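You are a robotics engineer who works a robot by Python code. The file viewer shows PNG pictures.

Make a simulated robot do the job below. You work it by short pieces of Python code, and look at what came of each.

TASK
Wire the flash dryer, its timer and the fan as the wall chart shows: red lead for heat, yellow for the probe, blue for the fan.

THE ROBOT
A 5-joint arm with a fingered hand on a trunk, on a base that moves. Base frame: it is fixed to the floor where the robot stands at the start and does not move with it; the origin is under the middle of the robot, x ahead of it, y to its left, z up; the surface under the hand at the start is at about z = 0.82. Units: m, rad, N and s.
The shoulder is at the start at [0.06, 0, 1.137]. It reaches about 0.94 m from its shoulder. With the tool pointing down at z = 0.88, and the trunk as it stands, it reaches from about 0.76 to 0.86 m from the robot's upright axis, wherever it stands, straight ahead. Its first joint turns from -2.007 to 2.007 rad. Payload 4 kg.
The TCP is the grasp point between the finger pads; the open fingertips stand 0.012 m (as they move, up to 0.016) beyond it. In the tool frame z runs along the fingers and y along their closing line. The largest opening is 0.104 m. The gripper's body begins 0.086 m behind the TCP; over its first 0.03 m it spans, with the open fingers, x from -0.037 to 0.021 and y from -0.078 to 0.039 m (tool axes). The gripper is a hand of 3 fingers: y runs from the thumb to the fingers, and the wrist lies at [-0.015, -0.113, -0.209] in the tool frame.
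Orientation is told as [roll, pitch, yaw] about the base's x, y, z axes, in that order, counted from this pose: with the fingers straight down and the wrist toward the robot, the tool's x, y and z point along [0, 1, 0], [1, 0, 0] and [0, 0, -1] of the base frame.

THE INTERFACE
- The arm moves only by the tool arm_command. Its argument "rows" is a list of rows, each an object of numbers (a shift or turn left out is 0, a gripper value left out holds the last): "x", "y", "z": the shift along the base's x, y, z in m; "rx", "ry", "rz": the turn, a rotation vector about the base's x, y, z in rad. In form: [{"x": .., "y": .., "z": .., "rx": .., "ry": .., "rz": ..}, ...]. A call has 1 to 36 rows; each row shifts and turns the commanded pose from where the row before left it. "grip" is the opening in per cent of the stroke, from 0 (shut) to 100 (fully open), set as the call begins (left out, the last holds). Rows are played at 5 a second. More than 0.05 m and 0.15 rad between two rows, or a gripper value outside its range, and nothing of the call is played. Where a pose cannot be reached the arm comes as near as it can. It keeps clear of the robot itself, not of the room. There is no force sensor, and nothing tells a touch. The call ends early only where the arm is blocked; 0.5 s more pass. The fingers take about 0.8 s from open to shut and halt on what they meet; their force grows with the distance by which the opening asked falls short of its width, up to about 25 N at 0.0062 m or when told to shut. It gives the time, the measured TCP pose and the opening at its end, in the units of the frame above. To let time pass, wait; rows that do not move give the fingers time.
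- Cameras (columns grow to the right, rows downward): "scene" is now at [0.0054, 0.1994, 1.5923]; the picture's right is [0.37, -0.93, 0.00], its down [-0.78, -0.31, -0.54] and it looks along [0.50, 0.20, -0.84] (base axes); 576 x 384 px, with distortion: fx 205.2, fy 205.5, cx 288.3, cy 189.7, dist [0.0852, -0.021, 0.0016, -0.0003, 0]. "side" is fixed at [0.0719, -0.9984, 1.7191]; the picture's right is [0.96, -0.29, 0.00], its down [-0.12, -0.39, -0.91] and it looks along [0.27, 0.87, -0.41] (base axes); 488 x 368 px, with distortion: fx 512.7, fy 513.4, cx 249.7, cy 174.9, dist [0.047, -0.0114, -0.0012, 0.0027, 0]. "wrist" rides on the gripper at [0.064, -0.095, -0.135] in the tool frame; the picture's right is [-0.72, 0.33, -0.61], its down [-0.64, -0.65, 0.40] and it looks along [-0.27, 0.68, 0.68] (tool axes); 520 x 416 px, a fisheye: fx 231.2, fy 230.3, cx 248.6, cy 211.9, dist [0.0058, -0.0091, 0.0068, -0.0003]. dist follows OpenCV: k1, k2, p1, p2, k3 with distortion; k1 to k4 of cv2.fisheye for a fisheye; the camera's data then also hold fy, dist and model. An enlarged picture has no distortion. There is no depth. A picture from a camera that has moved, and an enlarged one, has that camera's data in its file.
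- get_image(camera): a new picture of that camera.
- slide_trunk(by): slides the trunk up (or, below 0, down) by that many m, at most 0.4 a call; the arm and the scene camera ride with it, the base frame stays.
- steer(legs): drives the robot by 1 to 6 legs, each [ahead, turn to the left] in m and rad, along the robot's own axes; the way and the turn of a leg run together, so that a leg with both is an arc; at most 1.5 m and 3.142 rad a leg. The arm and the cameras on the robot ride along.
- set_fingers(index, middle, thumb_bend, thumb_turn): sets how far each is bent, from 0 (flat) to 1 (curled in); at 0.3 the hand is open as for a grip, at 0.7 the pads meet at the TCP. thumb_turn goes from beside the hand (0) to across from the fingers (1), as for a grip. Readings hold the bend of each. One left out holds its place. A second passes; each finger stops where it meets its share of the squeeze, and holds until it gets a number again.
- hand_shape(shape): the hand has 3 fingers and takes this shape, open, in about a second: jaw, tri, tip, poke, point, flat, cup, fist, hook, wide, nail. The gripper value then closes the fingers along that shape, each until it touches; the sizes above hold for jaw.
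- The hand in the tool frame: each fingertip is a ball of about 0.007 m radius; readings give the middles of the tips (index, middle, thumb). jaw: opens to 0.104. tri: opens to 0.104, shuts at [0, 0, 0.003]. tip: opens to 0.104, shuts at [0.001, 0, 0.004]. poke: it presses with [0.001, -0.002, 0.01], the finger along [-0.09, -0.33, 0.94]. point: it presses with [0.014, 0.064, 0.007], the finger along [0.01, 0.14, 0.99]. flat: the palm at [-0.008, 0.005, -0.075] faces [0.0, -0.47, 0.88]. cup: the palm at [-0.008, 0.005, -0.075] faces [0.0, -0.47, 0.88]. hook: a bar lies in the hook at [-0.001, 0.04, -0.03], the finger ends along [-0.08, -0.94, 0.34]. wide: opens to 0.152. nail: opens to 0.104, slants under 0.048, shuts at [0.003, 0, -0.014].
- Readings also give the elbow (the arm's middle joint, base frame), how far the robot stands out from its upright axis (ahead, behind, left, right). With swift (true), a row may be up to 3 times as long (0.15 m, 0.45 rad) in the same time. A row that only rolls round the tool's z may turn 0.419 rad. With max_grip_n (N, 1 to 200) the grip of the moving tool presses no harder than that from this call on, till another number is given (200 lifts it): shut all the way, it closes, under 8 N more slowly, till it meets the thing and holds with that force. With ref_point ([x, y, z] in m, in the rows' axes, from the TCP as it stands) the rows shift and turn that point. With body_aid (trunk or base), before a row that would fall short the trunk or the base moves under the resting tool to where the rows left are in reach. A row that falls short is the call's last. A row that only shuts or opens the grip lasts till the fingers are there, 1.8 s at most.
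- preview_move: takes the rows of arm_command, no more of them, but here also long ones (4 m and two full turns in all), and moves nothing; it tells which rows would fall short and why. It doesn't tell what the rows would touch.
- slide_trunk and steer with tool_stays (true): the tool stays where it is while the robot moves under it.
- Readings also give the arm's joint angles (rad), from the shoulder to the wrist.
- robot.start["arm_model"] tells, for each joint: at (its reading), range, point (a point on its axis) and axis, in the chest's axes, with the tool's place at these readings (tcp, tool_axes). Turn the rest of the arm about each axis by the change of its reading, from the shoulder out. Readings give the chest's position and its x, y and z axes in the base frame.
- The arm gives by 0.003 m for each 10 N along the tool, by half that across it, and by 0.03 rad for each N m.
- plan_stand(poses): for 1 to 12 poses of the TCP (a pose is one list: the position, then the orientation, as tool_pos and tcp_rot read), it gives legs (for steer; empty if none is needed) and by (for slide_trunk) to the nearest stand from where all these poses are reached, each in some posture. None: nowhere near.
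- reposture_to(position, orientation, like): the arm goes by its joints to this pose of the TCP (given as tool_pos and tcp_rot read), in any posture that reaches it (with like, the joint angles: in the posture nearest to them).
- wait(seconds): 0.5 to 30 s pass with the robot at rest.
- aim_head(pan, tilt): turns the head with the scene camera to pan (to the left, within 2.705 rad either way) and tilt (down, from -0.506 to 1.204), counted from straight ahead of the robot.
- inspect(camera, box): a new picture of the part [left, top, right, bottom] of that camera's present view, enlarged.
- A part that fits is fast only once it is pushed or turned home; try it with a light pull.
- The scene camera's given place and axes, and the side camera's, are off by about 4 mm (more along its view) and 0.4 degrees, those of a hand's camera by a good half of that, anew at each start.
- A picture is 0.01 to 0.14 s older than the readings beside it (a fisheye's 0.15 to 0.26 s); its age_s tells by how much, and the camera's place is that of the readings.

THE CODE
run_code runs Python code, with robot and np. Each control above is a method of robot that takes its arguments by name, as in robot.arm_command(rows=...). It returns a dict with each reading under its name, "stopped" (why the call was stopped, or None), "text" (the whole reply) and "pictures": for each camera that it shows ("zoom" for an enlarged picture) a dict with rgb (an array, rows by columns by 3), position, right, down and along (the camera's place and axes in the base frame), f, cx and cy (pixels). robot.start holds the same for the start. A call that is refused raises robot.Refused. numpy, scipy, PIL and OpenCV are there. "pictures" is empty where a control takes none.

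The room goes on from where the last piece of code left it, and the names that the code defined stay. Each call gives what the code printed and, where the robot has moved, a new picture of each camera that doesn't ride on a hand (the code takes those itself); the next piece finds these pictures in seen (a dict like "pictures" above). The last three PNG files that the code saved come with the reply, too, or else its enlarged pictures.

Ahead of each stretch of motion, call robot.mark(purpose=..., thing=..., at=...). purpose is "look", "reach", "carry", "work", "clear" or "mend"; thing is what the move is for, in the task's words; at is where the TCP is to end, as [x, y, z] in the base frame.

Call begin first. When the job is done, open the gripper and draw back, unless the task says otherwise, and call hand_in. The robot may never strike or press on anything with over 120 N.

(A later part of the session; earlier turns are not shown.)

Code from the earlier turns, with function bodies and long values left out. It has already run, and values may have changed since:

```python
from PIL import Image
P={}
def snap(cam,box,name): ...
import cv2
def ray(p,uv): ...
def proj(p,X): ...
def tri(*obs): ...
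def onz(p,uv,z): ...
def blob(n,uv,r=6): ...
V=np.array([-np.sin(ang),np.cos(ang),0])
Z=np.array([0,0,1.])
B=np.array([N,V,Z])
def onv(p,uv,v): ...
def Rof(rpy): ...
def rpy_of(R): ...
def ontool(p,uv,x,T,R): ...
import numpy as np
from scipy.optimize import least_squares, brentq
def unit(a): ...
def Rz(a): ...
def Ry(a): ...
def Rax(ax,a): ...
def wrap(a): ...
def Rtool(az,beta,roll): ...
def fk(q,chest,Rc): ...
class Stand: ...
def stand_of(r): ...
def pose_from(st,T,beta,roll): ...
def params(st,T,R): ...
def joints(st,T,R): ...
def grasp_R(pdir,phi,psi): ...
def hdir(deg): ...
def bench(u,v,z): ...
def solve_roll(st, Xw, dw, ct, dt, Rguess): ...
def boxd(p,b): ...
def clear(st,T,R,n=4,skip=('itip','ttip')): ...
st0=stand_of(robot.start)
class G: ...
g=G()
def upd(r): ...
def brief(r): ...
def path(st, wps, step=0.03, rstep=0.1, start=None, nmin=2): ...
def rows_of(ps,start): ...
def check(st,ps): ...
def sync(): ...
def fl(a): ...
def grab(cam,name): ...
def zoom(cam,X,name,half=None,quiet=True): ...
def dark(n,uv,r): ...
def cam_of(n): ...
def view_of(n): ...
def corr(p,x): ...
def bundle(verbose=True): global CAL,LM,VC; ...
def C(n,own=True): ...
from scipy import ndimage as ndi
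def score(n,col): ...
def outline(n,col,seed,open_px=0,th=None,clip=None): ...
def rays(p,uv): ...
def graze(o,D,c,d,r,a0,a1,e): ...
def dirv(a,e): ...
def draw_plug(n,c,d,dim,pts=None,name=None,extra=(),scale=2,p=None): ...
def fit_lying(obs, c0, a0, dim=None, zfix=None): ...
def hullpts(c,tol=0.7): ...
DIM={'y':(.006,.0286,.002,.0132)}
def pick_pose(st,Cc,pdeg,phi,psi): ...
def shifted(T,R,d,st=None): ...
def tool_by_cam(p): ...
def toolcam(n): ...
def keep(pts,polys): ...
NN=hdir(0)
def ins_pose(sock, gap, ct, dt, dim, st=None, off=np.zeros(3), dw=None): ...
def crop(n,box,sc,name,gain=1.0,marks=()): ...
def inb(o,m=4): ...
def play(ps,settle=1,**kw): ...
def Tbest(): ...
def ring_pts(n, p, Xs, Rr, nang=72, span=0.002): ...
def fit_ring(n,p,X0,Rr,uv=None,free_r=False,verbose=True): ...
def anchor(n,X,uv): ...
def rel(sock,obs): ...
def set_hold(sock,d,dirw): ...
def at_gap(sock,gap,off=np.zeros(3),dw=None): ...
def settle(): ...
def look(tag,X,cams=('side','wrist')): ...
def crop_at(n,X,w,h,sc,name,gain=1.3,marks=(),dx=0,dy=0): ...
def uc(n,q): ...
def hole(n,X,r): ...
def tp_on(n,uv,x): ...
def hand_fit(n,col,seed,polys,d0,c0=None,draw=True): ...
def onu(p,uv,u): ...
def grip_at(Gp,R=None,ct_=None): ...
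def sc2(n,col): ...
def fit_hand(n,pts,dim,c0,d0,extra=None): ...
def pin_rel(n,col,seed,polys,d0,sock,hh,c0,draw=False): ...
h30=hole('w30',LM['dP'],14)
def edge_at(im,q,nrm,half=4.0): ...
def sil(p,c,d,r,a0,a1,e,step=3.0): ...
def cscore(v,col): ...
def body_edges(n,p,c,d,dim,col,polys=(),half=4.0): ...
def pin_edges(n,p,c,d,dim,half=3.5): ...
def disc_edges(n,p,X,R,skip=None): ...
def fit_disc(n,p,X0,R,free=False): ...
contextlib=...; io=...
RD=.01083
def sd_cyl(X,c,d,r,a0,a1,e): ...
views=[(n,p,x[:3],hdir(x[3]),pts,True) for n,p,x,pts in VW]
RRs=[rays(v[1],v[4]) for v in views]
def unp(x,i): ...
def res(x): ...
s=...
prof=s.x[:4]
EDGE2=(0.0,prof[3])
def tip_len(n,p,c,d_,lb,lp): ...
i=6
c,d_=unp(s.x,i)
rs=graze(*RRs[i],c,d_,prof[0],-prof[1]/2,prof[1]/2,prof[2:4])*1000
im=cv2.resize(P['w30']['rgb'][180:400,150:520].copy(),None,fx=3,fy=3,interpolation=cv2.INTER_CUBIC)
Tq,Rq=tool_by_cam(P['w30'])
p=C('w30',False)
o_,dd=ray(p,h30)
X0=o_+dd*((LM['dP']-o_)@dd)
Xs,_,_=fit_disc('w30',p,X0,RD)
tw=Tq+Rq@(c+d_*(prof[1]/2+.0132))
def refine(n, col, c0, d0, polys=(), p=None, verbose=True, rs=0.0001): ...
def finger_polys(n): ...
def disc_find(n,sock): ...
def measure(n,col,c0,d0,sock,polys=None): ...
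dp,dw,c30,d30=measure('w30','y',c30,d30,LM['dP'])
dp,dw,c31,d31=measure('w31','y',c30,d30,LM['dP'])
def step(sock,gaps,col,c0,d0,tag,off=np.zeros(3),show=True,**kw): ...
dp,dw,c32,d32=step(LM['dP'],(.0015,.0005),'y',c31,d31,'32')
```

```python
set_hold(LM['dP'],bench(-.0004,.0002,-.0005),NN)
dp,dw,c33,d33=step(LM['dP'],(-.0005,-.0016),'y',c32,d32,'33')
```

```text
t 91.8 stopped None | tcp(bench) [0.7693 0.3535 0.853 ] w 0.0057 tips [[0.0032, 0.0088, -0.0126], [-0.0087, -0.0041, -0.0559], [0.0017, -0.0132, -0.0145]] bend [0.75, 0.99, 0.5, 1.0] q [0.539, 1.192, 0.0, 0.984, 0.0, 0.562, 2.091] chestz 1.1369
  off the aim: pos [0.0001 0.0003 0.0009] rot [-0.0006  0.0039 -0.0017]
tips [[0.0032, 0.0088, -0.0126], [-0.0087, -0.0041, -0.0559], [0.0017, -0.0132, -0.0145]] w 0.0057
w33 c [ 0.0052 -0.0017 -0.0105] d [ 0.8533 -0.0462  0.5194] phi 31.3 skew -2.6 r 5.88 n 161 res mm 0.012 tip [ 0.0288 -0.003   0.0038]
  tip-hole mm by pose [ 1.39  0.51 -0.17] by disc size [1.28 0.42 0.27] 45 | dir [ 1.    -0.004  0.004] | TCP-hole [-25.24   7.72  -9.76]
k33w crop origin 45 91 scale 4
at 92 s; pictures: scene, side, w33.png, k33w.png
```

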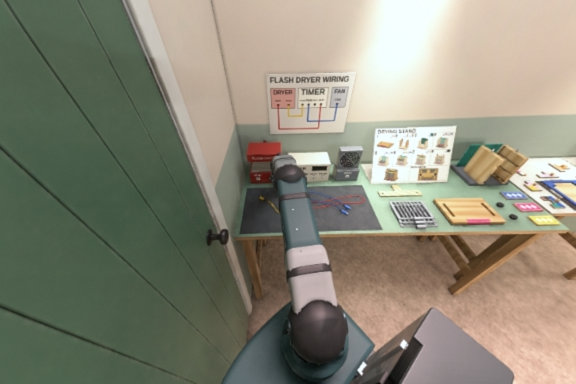

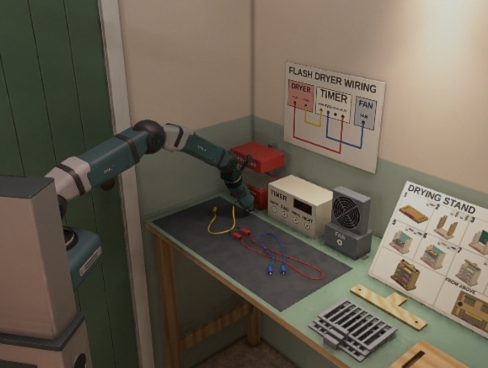

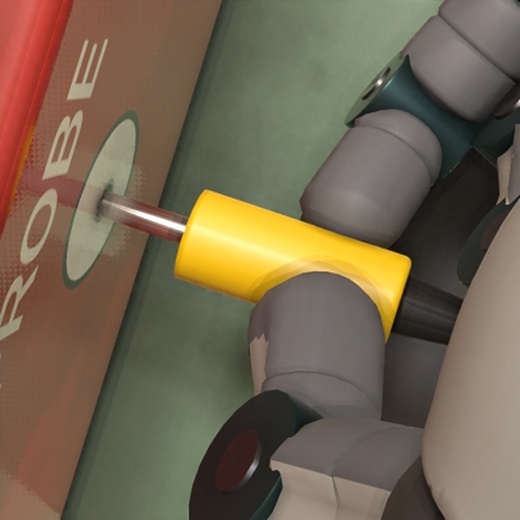

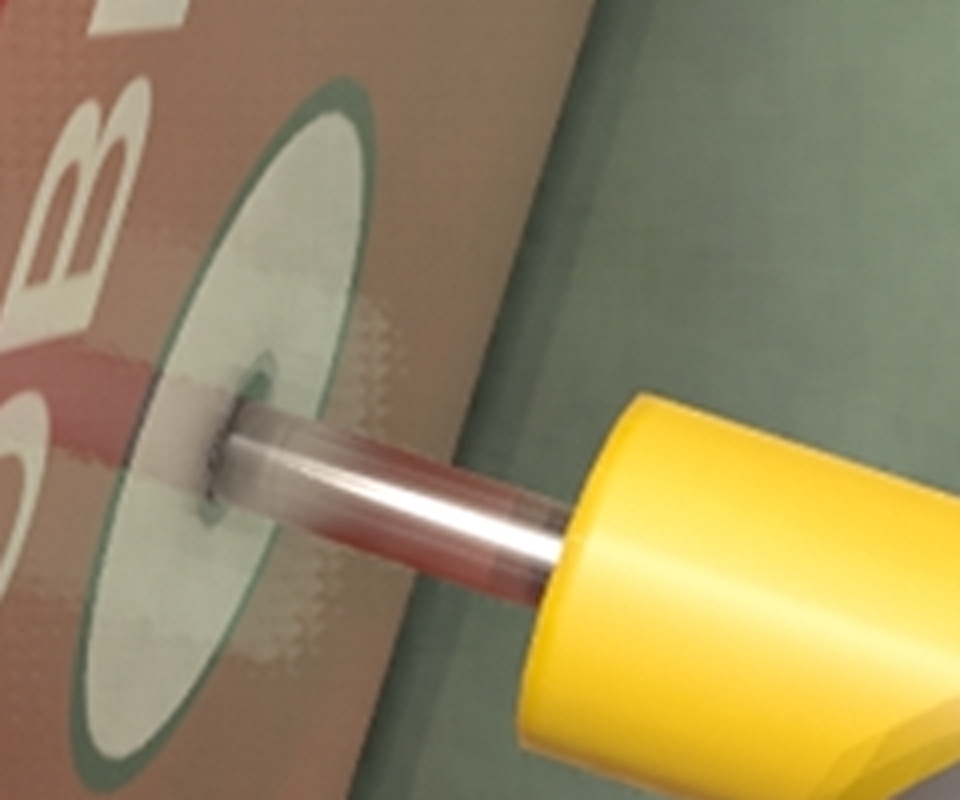

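```python
set_hold(LM['dP'],bench(.0014,.0002,.0001),NN)
dp,dw,c34,d34=step(LM['dP'],(-.0025,-.0035),'y',c33,d33,'34')
```

```text
t 93.0 stopped None | tcp(bench) [0.7698 0.3522 0.8521] w 0.0057 tips [[0.0032, 0.0088, -0.0126], [-0.0087, -0.0041, -0.0559], [0.0017, -0.0132, -0.0145]] bend [0.75, 0.99, 0.5, 1.0] q [0.539, 1.201, 0.0, 0.97, 0.0, 0.569, 2.091] chestz 1.1369
  off the aim: pos [-0.0015 -0.0008  0.0001] rot [-0.0002  0.0053 -0.0002]
tips [[0.0032, 0.0088, -0.0126], [-0.0087, -0.0041, -0.0559], [0.0017, -0.0132, -0.0145]] w 0.0057
w34 c [ 0.0049 -0.0016 -0.0107] d [ 0.8542 -0.0454  0.5179] phi 31.2 skew -2.6 r 5.89 n 162 res mm 0.014 tip [ 0.0285 -0.0029  0.0036]
  tip-hole mm by pose [ 2.54 -0.01  0.55] by disc size [ 2.67  0.1  -0.03] 41 | dir [ 1.     -0.0053  0.0028] | TCP-hole [-23.71   7.25  -8.96]
k34w crop origin 43 92 scale 4
at 94 s; pictures: scene, side, w34.png, k34w.png
```

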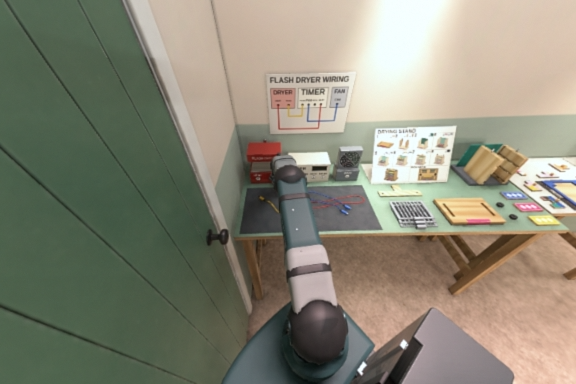

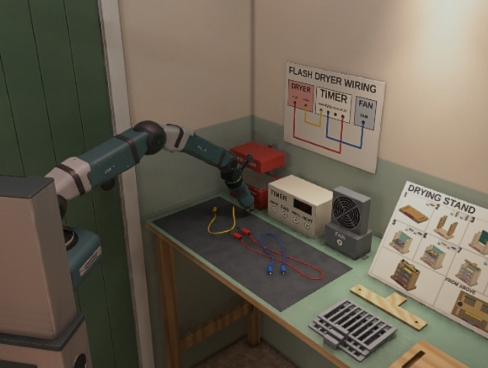

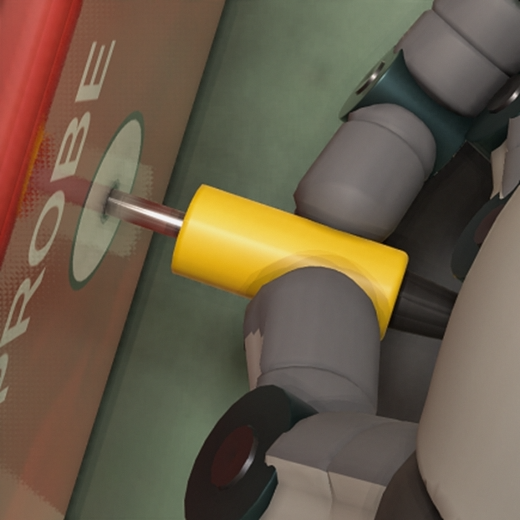

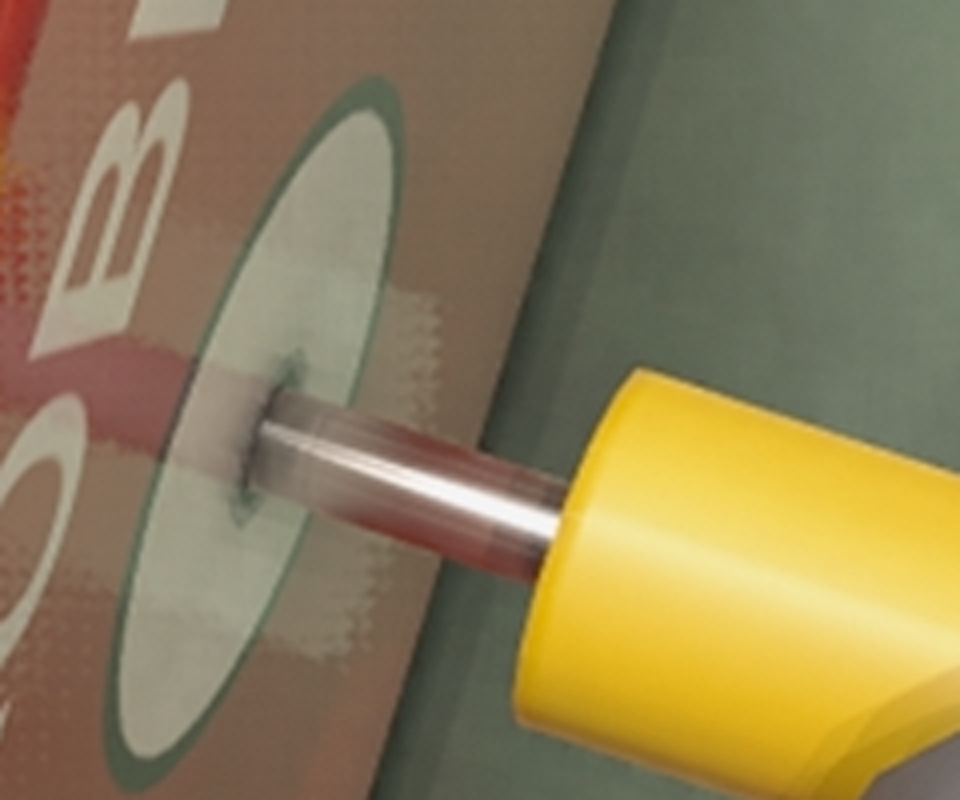

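```python
dp,dw,c35,d35=step(LM['dP'],(-.0035,-.0035,-.0045,-.0055),'y',c34,d34,'35',grip=0,max_grip_n=14)
```

```text
t 94.8 stopped None | tcp(bench) [0.7721 0.351  0.8524] w 0.0051 tips [[0.0032, 0.0088, -0.0126], [-0.009, -0.0018, -0.0592], [0.0016, -0.0125, -0.015]] bend [0.75, 1.0, 0.5, 1.0] q [0.539, 1.203, 0.0, 0.96, 0.0, 0.574, 2.091] chestz 1.1369
  off the aim: pos [-0.0012 -0.0021  0.0004] rot [-0.0002  0.0039 -0.0017]
tips [[0.0078, 0.0088, -0.0135], [-0.009, -0.0018, -0.0592], [0.0032, -0.0122, -0.0148]] w 0.0051
w35 c [ 0.0386 -0.0685 -0.1091] d [ 0.884  -0.1927  0.4259] phi 25.7 skew -11.1 r 5.93 n 2 res mm 0.0 tip [ 0.0631 -0.0738 -0.0973]
  tip-hole mm by pose [-16.26 -24.25 122.84] by disc size [-16.53 -24.49 124.03] 42 | dir [0.9848 0.0267 0.1719] | TCP-hole [-22.67   6.62 -10.98]
k35w crop origin 42 93 scale 4
at 95 s; pictures: scene, side, w35.png, k35w.png
```

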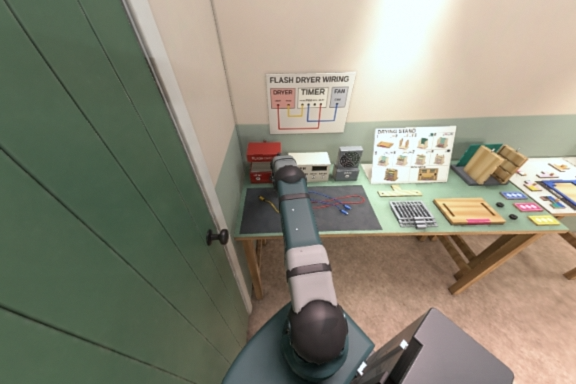

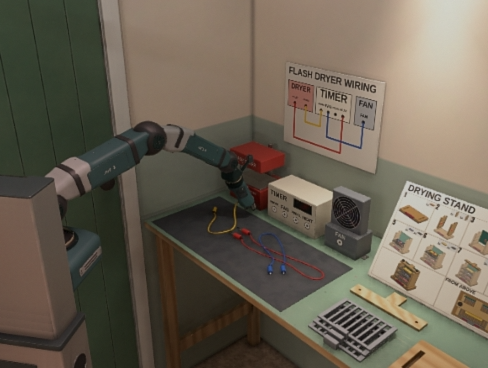

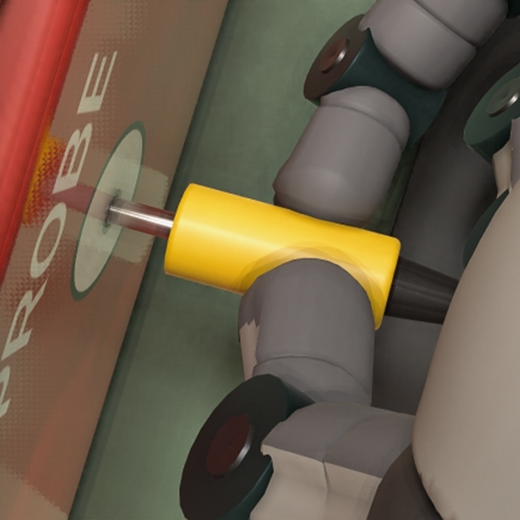

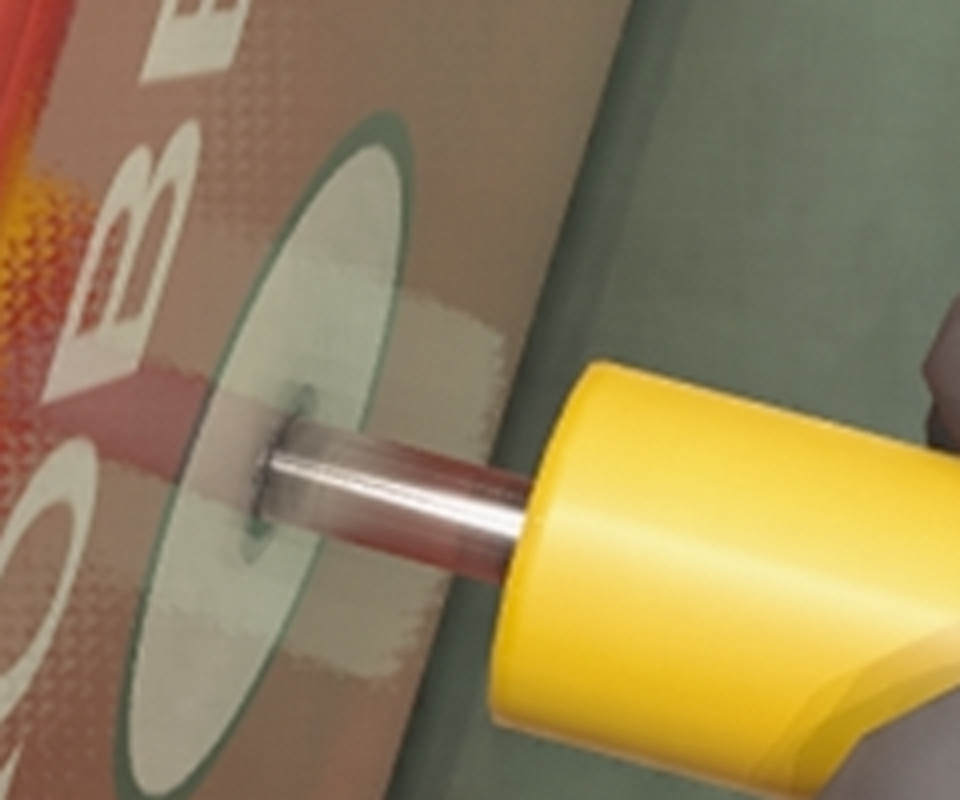

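```python
def coarse(n,col,c0,d0,polys):
    p=toolcam(n);sd=proj(p,c0+d0*.008);o=keep(inb(hullpts(outline(n,col,sd,7))),polys)
    with contextlib.redirect_stdout(io.StringIO()): return fit_hand(n,o,DIM[col],c0,d0,extra=lambda c,d:[(np.linalg.norm(c-p['position'])-np.linalg.norm(c0-p['position']))/.001])
_measure=measure
def measure(n,col,c0,d0,sock,polys=None):
    polys=finger_polys(n) if polys is None else polys
    c0,d0=coarse(n,col,c0,d0,polys);c,d_,pts=refine(n,col,c0,d0,polys);tip=c+d_*(DIM[col][1]/2+DIM[col][3])
    Tq,Rq=tool_by_cam(P[n]);p=C(n,False);o_,dd=ray(p,disc_find(n,sock));X0=o_+dd*((sock-o_)@dd)
    Xf,Rf,k=fit_disc(n,p,X0,RD,True);Xs,_,_=fit_disc(n,p,X0,RD)
    tw=Tq+Rq@tip;t=np.array(g.r['fingertips']);m=(t[0]+t[2])/2;up=np.cross(unit(t[0]-t[2]),d_);up*=-np.sign(up[2])
    print('  tip-hole mm by pose',(B@(tw-Xf)*1000).round(2),'by disc size',(B@(tw-Xs)*1000).round(2),k,'| dir',B@Rq@d_,'| TCP-hole',(B@(Tq-Xf)*1000).round(2),'| deeper',round((c-m)@up*1000,1),'ahead',round((c-m)@d_*1000,1))
    return tw-(Xf+Xs)/2,Rq@d_,c,d_
dp,dw,c35,d35=measure('w35','y',c34,d34,LM['dP'])
draw_plug('w35',c35,d35,DIM['y'],p=toolcam('w35'),extra=[np.array(t) for t in g.r['fingertips']])
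Tb,Rb=Tbest();print(B@(Tb-g.Tc))
```

```text
w35 c [ 0.006  -0.0014 -0.0104] d [ 0.8367 -0.0988  0.5386] phi 32.8 skew -5.7 r 5.93 n 165 res mm 0.015 tip [ 0.0291 -0.0041  0.0044]
  tip-hole mm by pose [ 4.65  0.3  -0.98] by disc size [4.37 0.06 0.21] 42 | dir [0.9988 0.046  0.0197] | TCP-hole [-22.67   6.62 -10.98] | deeper -2.9 ahead 2.4
[-0.0015 -0.0012 -0.0012]
at 95 s; pictures: ov_w35.png
```

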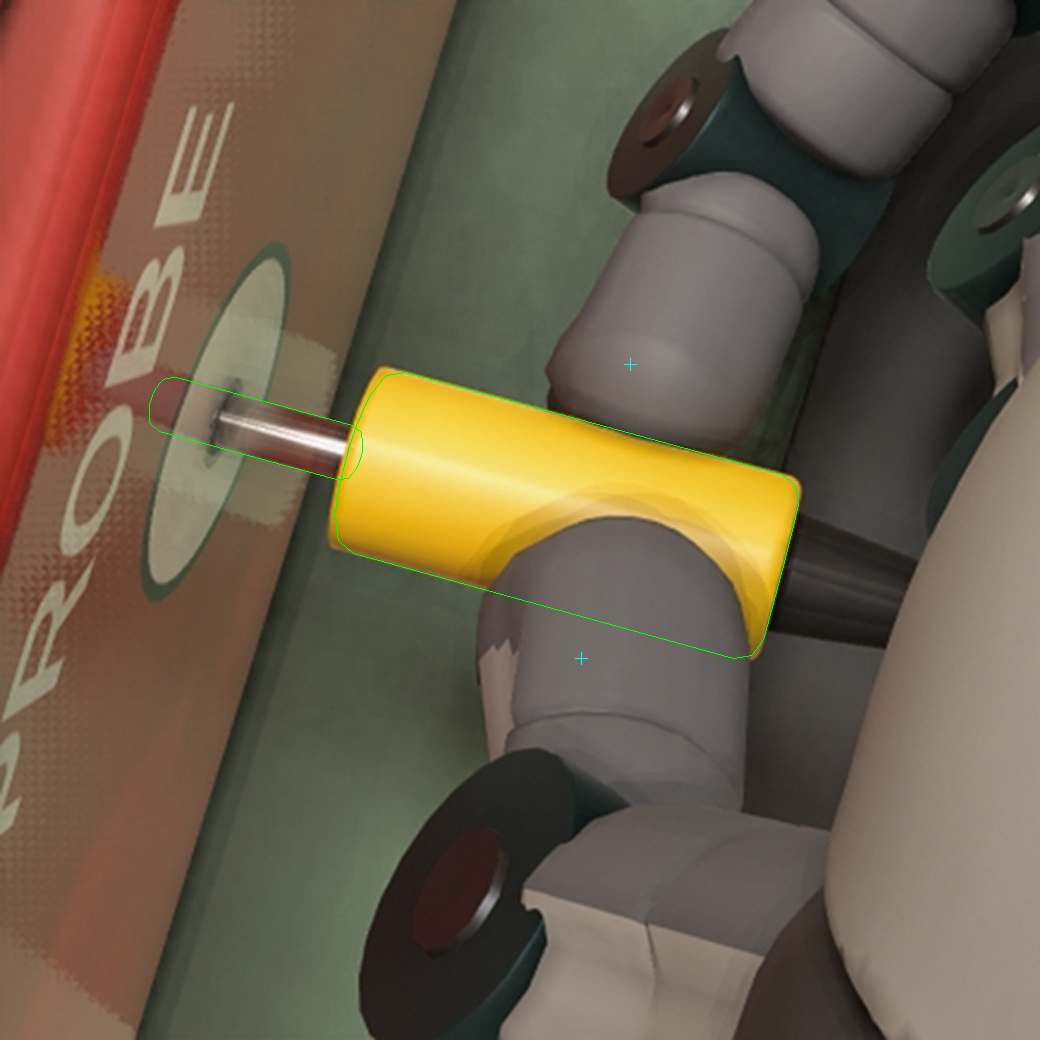

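```python
T_,R_=g.Tc.copy(),g.Rc.copy()
def push(ds,lat,tag,sock,col,c0,d0,**kw):
    T_,R_=g.Tc.copy(),g.Rc.copy()
    ps=[solve_roll(g.st,T_+R_@c0+x*NN+lat,R_@d0,c0,d0,R_) for x in ds]
    play(ps,settle=0,**kw);settle();zoom('wrist',sock-.018*NN,'w'+tag,half=44);print('tips',g.r['fingertips'],'w',g.r['gripper_width'])
    Tb,Rb=Tbest();print('  arm off',B@(Tb-g.Tc)*1000)
    return measure('w'+tag,col,c0,d0,sock)
dp,dw,c36,d36=push((.0012,.0024,.0035),bench(0,.0008,.0003),'36',LM['dP'],'y',c35,d35)
```

```text
t 96.0 stopped None | tcp(bench) [0.7751 0.3513 0.851 ] w 0.0051 tips [[0.0078, 0.0088, -0.0135], [-0.009, -0.0018, -0.0592], [0.0032, -0.0122, -0.0148]] bend [0.75, 1.0, 0.5, 1.0] q [0.541, 1.216, 0.0, 0.937, 0.0, 0.59, 2.094] chestz 1.1369
  off the aim: pos [-0.0017 -0.0025 -0.0013] rot [-0.0021  0.0089 -0.0047]
tips [[0.0057, 0.0086, -0.0132], [-0.009, -0.0018, -0.0592], [0.0032, -0.0122, -0.0148]] w 0.0048
  arm off [-1.4637 -1.5927 -0.0121]
w36 c [ 0.0059 -0.0015 -0.0103] d [ 0.8395 -0.104   0.5333] phi 32.4 skew -6.0 r 5.95 n 165 res mm 0.014 tip [ 0.0291 -0.0043  0.0044]
  tip-hole mm by pose [6.87 0.08 0.61] by disc size [6.89 0.1  0.51] 38 | dir [0.9984 0.0469 0.0313] | TCP-hole [-20.34   6.21  -9.66] | deeper -2.3 ahead 3.1
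at 97 s; pictures: scene, side, w36.png
```

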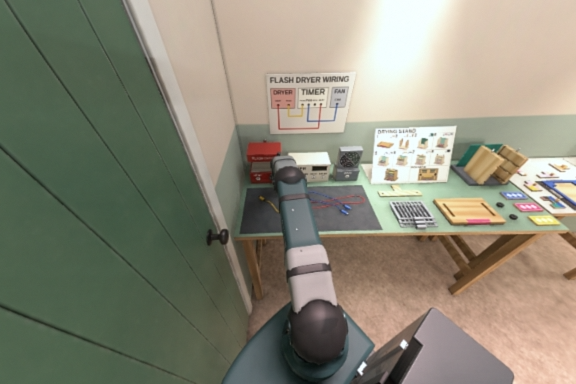

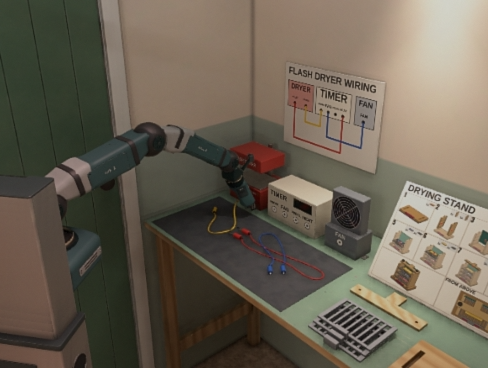

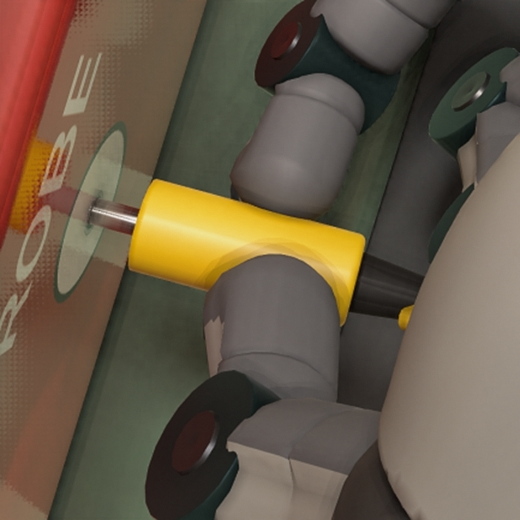

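```python
dp,dw,c37,d37=push((.0013,.0027,.004),bench(0,.001,.0005),'37',LM['dP'],'y',c36,d36)
```

```text
t 97.7 stopped None | tcp(bench) [0.7805 0.3522 0.8525] w 0.0048 tips [[0.0046, 0.0099, -0.0134], [-0.009, -0.0018, -0.0592], [0.0049, -0.0125, -0.0139]] bend [0.75, 1.0, 0.5, 1.0] q [0.543, 1.234, 0.0, 0.894, 0.0, 0.611, 2.091] chestz 1.137
  off the aim: pos [-0.0003 -0.0026 -0.0003] rot [-0.0018  0.0039 -0.0027]
tips [[0.0046, 0.0099, -0.0134], [-0.009, -0.0018, -0.0592], [0.0051, -0.0132, -0.0149]] w 0.0048
  arm off [-0.0449 -2.8171  0.6071]
w37 c [-0.0005 -0.0017 -0.0099] d [ 0.8836 -0.0144  0.4679] phi 27.9 skew -0.8 r 5.9 n 160 res mm 0.009 tip [ 0.024  -0.0021  0.003 ]
  tip-hole mm by pose [ 8.39 -0.2   0.5 ] by disc size [ 8.4  -0.19  0.44] 30 | dir [ 0.9973 -0.069   0.0245] | TCP-hole [-13.65   6.19  -7.31] | deeper -6.2 ahead -2.7
at 98 s; pictures: scene, side, w37.png
```

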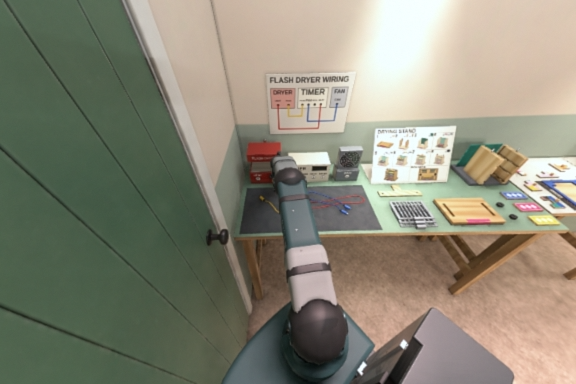

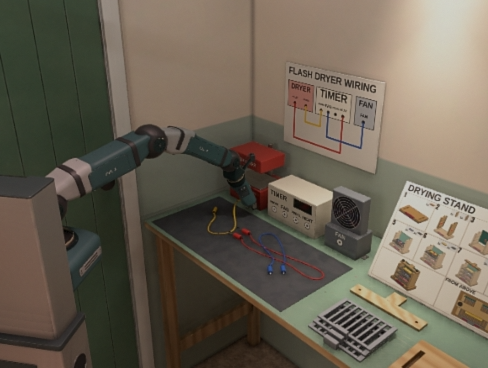

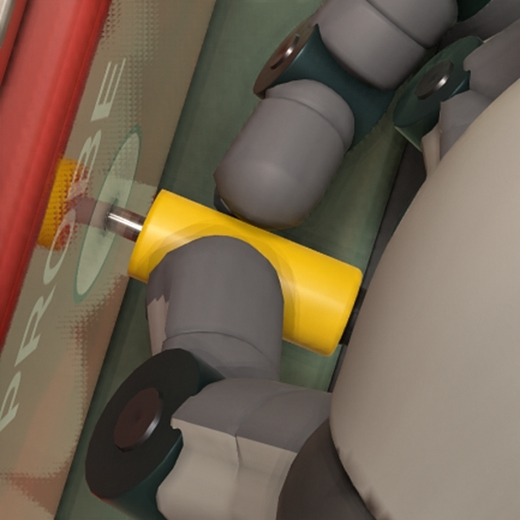

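```python
CN=np.array([.003,-.0015,-.0142]);DN=unit([np.cos(np.radians(31)),0,np.sin(np.radians(31))])
def pinch_at(sock,dist,off=np.zeros(3),dn=None):
    return solve_roll(g.st,sock+off-dist*NN,NN,CN,DN if dn is None else dn,g.Rc)
OFFD=bench(0,0.0013,0.0002)   # where the hand camera finds the hole, against the map
Tn,Rn=pinch_at(LM['dP'],.0405,OFFD);print(B@(Tn-g.Tc),clear(g.st,Tn,Rn,3))
Ta,Ra=pinch_at(LM['dP'],.0185,OFFD);print(B@(Ta-g.Tc))
robot.mark(purpose='work',thing='press the yellow plug home in the dryer PROBE socket',at=fl(pinch_at(LM['dP'],.034,OFFD)[0]))
play([(g.Tc,g.Rc)]*3+path(g.st,[(Tn,Rn)],step=.007,rstep=.03),settle=0,grip=20);settle()
zoom('wrist',LM['dP']-.022*NN,'w38',half=48);print(g.r['fingertips'])
Tq,Rq=tool_by_cam(P['w38'])
c0=Rq.T@(LM['dP']+OFFD-(.0053+.0139)*NN-Tq)
dp,dw,c38,d38=measure('w38','y',c0,Rq.T@NN,LM['dP'])
```

```text
[-0.021   0.0001 -0.0025] [(0.0076, 'iPIP', 'table'), (0.0133, 'mPIP', 'table'), (0.0143, 'iDIP', 'table')]
[ 0.001   0.     -0.0025]
t 101.0 stopped None | tcp(bench) [0.758  0.3539 0.8515] w 0.0215 tips [[0.0029, 0.0173, -0.0145], [-0.0089, -0.0037, -0.0472], [0.0032, -0.0185, -0.0149]] bend [0.72, 0.93, 0.5, 1.0] q [0.538, 1.154, 0.0, 1.075, 0.0, 0.489, 2.049] chestz 1.1369
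  off the aim: pos [-0.0018 -0.001   0.0012] rot [0.0001 0.0036 0.0004]
[[0.0029, 0.0173, -0.0145], [-0.0089, -0.0037, -0.0472], [0.0032, -0.0185, -0.0149]]
w38 c [ 0.0204 -0.0008 -0.0021] d [ 0.9014 -0.0443  0.4308] phi 25.5 skew -2.5 r 5.94 n 187 res mm 0.012 tip [ 0.0453 -0.002   0.0098]
  tip-hole mm by pose [ 8.42 -0.31  1.92] by disc size [ 8.89 -0.05  0.48] 54 | dir [ 0.9948 -0.036   0.0955] | TCP-hole [-35.45   8.78  -9.97] | deeper -3.9 ahead 21.0
at 101 s; pictures: scene, side, w38.png
```

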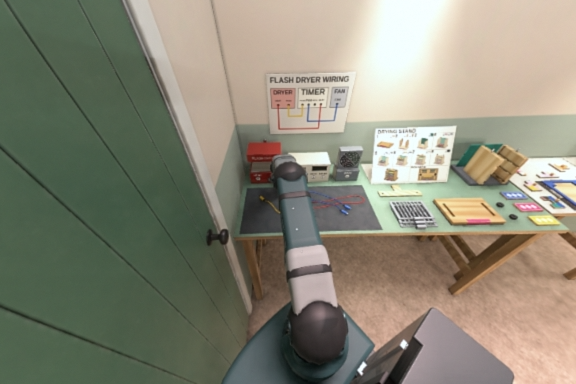

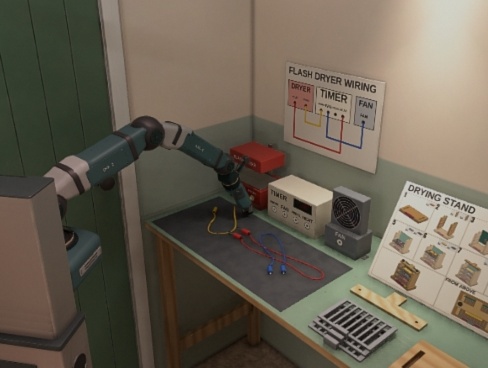

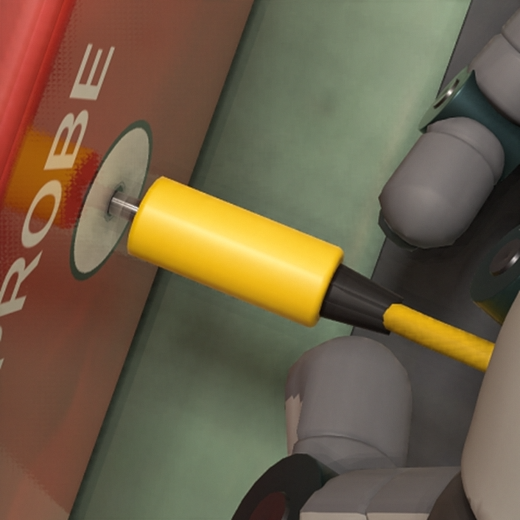

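```python
neck=c38-d38*(DIM['y'][1]/2+.0065);mid=np.array([.003,-.0012,-.0145]);dv=g.R@(neck-mid);print(B@dv*1000)
play([shifted(g.Tc,g.Rc,dv*k) for k in (.6,1)],settle=1)
r=upd(robot.arm_command(rows=[{}],grip=0,max_grip_n=7));brief(r);settle();brief(g.r)
zoom('wrist',LM['dP']-.022*NN,'w39',half=48)
dp,dw,c39,d39=measure('w39','y',c38-g.R.T@dv,d38,LM['dP'])
```

```text
[ 0.933   1.5694 -3.5252]
t 102.3 stopped None | tcp(bench) [0.7606 0.3564 0.8472] w 0.0215 tips [[0.0029, 0.0173, -0.0145], [-0.0089, -0.0037, -0.0472], [0.0032, -0.0185, -0.0149]] bend [0.72, 0.93, 0.5, 1.0] q [0.536, 1.166, 0.0, 1.061, 0.0, 0.49, 2.051] chestz 1.1369
  off the aim: pos [-0.0001 -0.0001  0.0004] rot [ 0.0004  0.0036 -0.0035]
t 104.2 stopped None | tcp(bench) [0.7604 0.3564 0.8469] w 0.0029 tips [[0.0041, 0.0054, -0.0144], [-0.0085, -0.003, -0.0546], [0.003, -0.0123, -0.0164]] bend [0.76, 0.98, 0.5, 1.0] q [0.536, 1.166, 0.0, 1.061, 0.0, 0.49, 2.051] chestz 1.1369
t 104.7 stopped None | tcp(bench) [0.7605 0.3562 0.8472] w 0.0026 tips [[0.0041, 0.0067, -0.015], [-0.0082, -0.0027, -0.0574], [0.0032, -0.0116, -0.015]] bend [0.76, 1.0, 0.5, 1.0] q [0.536, 1.166, 0.0, 1.061, 0.0, 0.49, 2.051] chestz 1.1369
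w39 c [ 0.0214 -0.0019 -0.0054] d [ 0.8957 -0.065   0.4399] phi 26.2 skew -3.7 r 5.94 n 191 res mm 0.017 tip [ 0.0462 -0.0037  0.0068]
  tip-hole mm by pose [ 8.25 -0.37  2.51] by disc size [ 8.76 -0.09  0.91] 56 | dir [ 0.9945 -0.015   0.1033] | TCP-hole [-34.81   9.69 -12.82] | deeper -0.8 ahead 20.1
at 105 s; pictures: scene, side, w39.png
```

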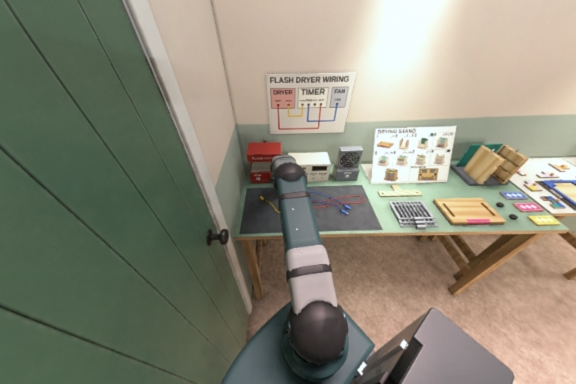

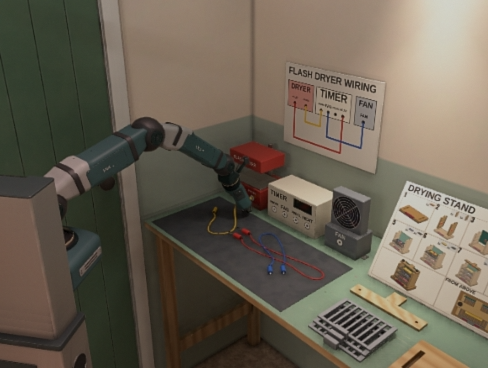

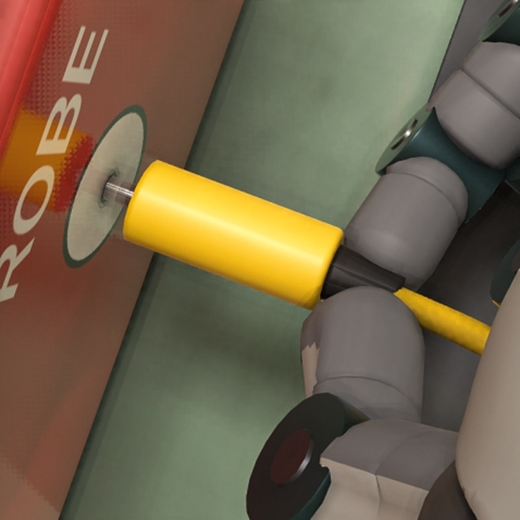

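```python
def push(ds,lat,tag,sock,col,c0,d0,**kw):
    T_,R_=g.Tc.copy(),g.Rc.copy();m=np.array([.003,-.002,-.0145])
    ps=[solve_roll(g.st,T_+R_@m+x*NN+lat,R_@DN,m,DN,R_) for x in ds]
    play(ps,settle=0,**kw);settle();zoom('wrist',sock-.02*NN,'w'+tag,half=46);print('tips',g.r['fingertips'],'w',g.r['gripper_width'])
    Tb,Rb=Tbest();print('  arm off',B@(Tb-g.Tc)*1000)
    try: return measure('w'+tag,col,c0,d0,sock)
    except Exception as e: print('no fit',e);return None,None,c0,d0
dp,dw,c40,d40=push((0,.0012,.0025,.004),bench(0,-.0005,.003),'40',LM['dP'],'y',c39,unit([.86,-.03,.51]),grip=0,max_grip_n=11)
```

```text
t 106.0 stopped None | tcp(bench) [0.7608 0.356  0.8473] w 0.0014 tips [[0.0036, 0.0052, -0.014], [-0.0077, -0.0024, -0.0594], [0.0032, -0.0112, -0.0161]] bend [0.76, 1.0, 0.5, 1.0] q [0.536, 1.169, 0.0, 1.051, 0.0, 0.503, 2.053] chestz 1.1372
  off the aim: pos [-0.004   0.     -0.0025] rot [ 0.      0.0086 -0.0016]
tips [[0.0036, 0.0052, -0.014], [-0.0077, -0.0024, -0.0594], [0.0032, -0.0112, -0.0161]] w 0.0014
  arm off [-3.3801 -0.5009 -1.6879]
w40 c [ 0.0208 -0.0005 -0.0042] d [ 0.8941 -0.0453  0.4455] phi 26.5 skew -2.6 r 6.04 n 199 res mm 0.013 tip [ 0.0455 -0.0018  0.0081]
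  tip-hole mm by pose [9.63 0.08 0.24] by disc size [9.67 0.11 0.1 ] 58 | dir [ 0.9962 -0.0246  0.0837] | TCP-hole [-33.53  10.47 -12.58] | deeper -1.6 ahead 20.2
at 107 s; pictures: scene, side, w40.png
```

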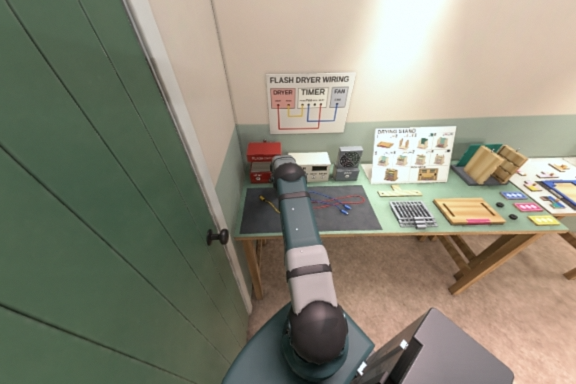

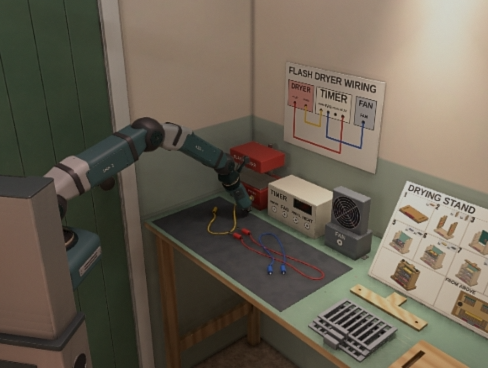

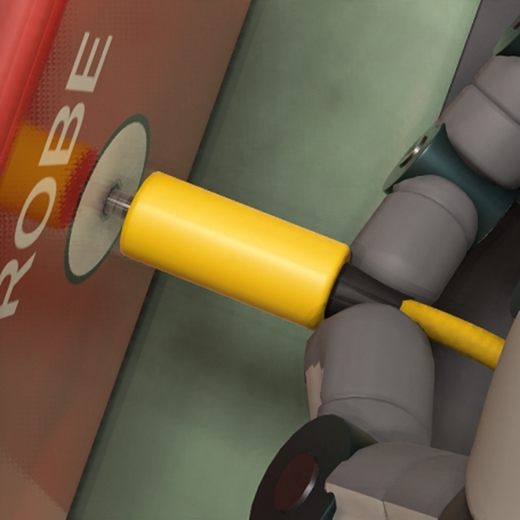

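```python
dp,dw,c41,d41=push((.0005,.0017,.003),bench(0,-.0007,.0028),'41',LM['dP'],'y',c40,d40)
```

```text
t 107.5 stopped None | tcp(bench) [0.7613 0.3542 0.8503] w 0.0018 tips [[0.0041, 0.0069, -0.0137], [-0.0077, -0.0024, -0.0594], [0.0032, -0.0112, -0.0161]] bend [0.76, 1.0, 0.5, 1.0] q [0.538, 1.171, 0.0, 1.04, 0.0, 0.515, 2.051] chestz 1.1372
  off the aim: pos [-0.0065 -0.0011 -0.0023] rot [-0.0001  0.0122 -0.0031]
tips [[0.0041, 0.0069, -0.0137], [-0.0077, -0.0024, -0.0594], [0.0032, -0.0112, -0.0161]] w 0.0018
  arm off [-6.1427 -1.4383 -2.852 ]
w41 c [ 0.0204 -0.0001 -0.0035] d [ 0.8761 -0.0459  0.4799] phi 28.7 skew -2.6 r 6.05 n 187 res mm 0.015 tip [ 0.0446 -0.0014  0.0098]
  tip-hole mm by pose [10.52  0.29 -0.57] by disc size [10.48  0.27 -0.44] 54 | dir [0.9987 0.0049 0.0515] | TCP-hole [-32.81   9.53 -11.55] | deeper -1.7 ahead 20.0
at 108 s; pictures: scene, side, w41.png
```

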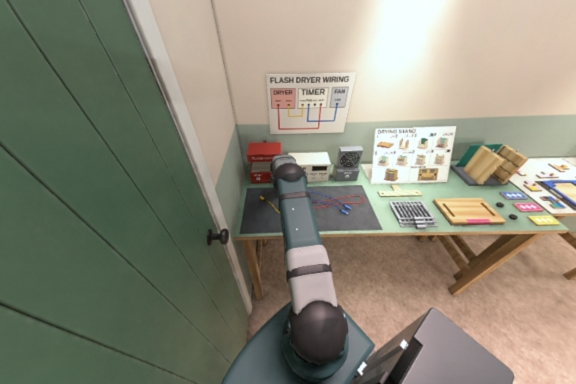

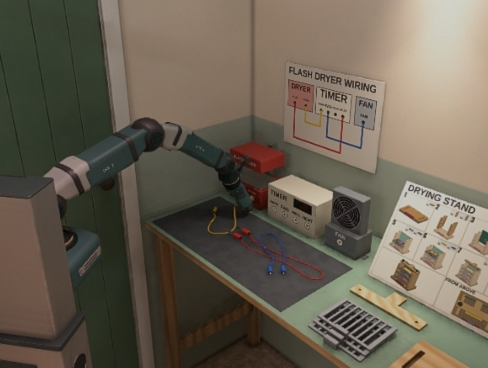

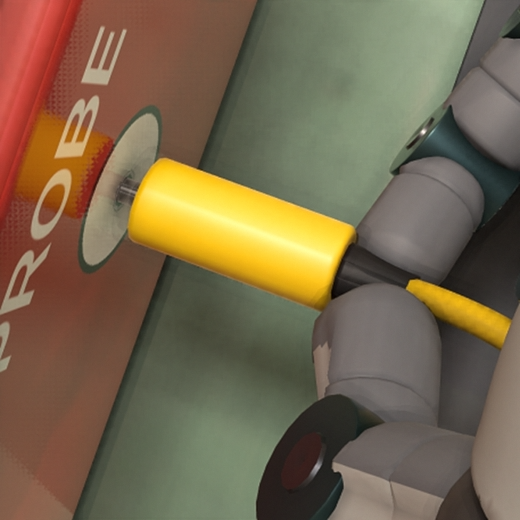

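```python
qc,E=joints(g.st,g.Tc,g.Rc);qm=np.array(g.r['joint angles']);print(qc,qm,qm-qc,g.r['chest position'],g.r['chest axes'],B@np.array(g.r['chest position']))
def jac(q,st,pt=np.zeros(3)):
    T0_,R0_=fk(q,st.c,Rz(st.h));J=[]
    for i in (0,1,3,5,6):
        q2=np.array(q,float);q2[i]+=1e-5;T1,R1=fk(q2,st.c,Rz(st.h));J.append((T1+R1@pt-T0_-R0_@pt)/1e-5)
    return np.array(J).T
J=jac(qm,g.st,CN);lev=-J.T@NN;dq=(qm-qc)[[0,1,3,5,6]];print('levers',lev,'dq/lever',dq/lev)
for nm,q in (('start',robot.start['joint angles']),('table',[0,1.0,0,1.0,0,.5,0])):
    Jn=jac(q,st0);cc=np.abs(dq/lev);cc[0]=cc[1];cc[4]=0;print(nm,fk(q,st0.c,np.eye(3))[0],'give per unit of present force (x,y,z) mm',np.diag(Jn@np.diag(cc)@Jn.T)*1000)
crop('w41',(40,100,280,300),4,'k41w',1.2);zoom('side',LM['dP'],'s41');zoom('scene',LM['dP'],'c41')
```

```text
[0.5357 1.182  0.     1.0127 0.     0.5199 2.048 ] [0.538 1.171 0.    1.04  0.    0.515 2.051] [ 0.0023 -0.011   0.      0.0273  0.     -0.0049  0.003 ] [-0.114, 0.1709, 1.1372] [[0.4711, 0.8821, 0.0006], [-0.8821, 0.4711, -0.0008], [-0.001, -0.0002, 1.0]] [-0.0336  0.2027  1.1372]
levers [-0.1048  0.2747  0.3716  0.1911 -0.0183] dq/lever [-0.0215 -0.0402  0.0736 -0.0256 -0.164 ]
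start [0.5073 0.0083 1.1875] give per unit of present force (x,y,z) mm [ 7.4391  8.0577 23.9831]
table [0.8157 0.0149 0.9657] give per unit of present force (x,y,z) mm [ 9.9988 22.969  38.2351]
at 108 s; pictures: k41w.png, s41.png, c41.png
```

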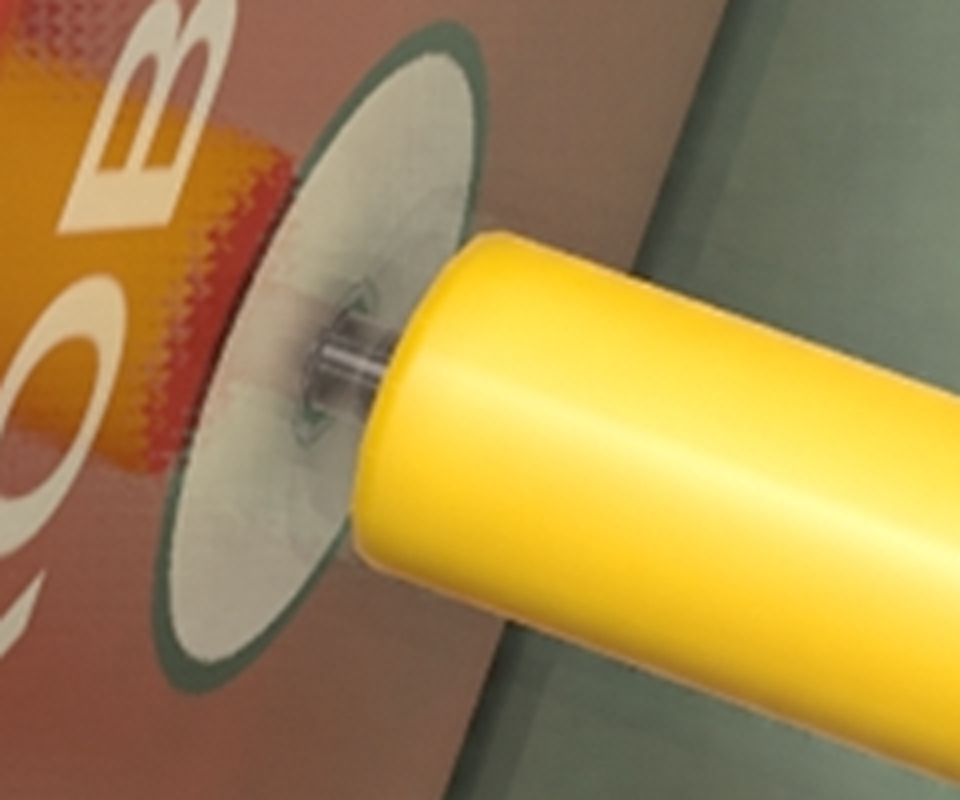

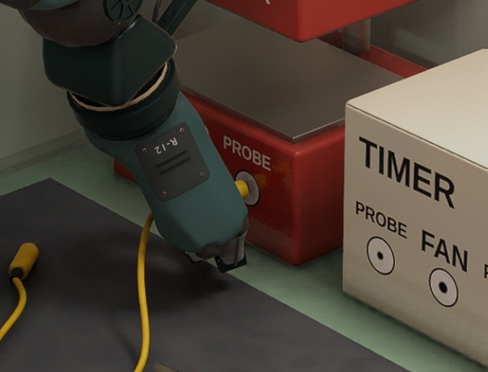

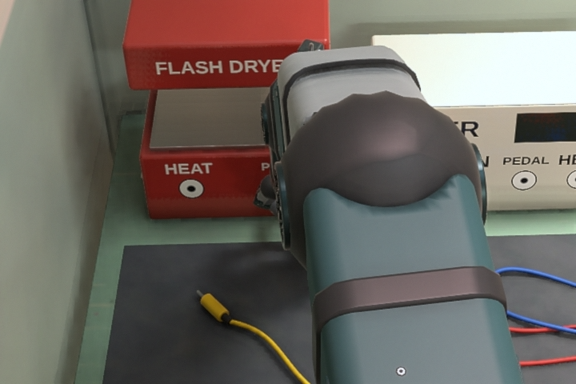

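```python
dp,dw,c42,d42=push((.001,.002,.003),bench(0,0,.001),'42',LM['dP'],'y',c41,d41)
crop('w42',(40,100,280,300),4,'k42w',1.2)
```

```text
t 108.9 stopped None | tcp(bench) [0.7649 0.3547 0.8503] w 0.0017 tips [[0.0041, 0.0069, -0.0137], [-0.0077, -0.0024, -0.0594], [0.0028, -0.011, -0.0155]] bend [0.76, 1.0, 0.5, 1.0] q [0.538, 1.18, 0.0, 1.023, 0.0, 0.524, 2.051] chestz 1.1372
  off the aim: pos [-0.0058 -0.0005 -0.0033] rot [-0.0007  0.0101 -0.0052]
tips [[0.0041, 0.0069, -0.0137], [-0.0077, -0.0024, -0.0594], [0.0028, -0.011, -0.0155]] w 0.0017
  arm off [-5.7045 -0.7435 -3.6539]
w42 c [ 0.0201  0.0005 -0.0023] d [ 0.8812 -0.0679  0.4678] phi 28.0 skew -3.9 r 6.09 n 196 res mm 0.021 tip [ 0.0444 -0.0014  0.0106]
  tip-hole mm by pose [13.11  0.45 -0.9 ] by disc size [13.06  0.42 -0.71] 51 | dir [0.9969 0.01   0.0776] | TCP-hole [-30.52   9.16 -11.36] | deeper -2.9 ahead 20.2
at 109 s; pictures: scene, side, w42.png, k42w.png
```

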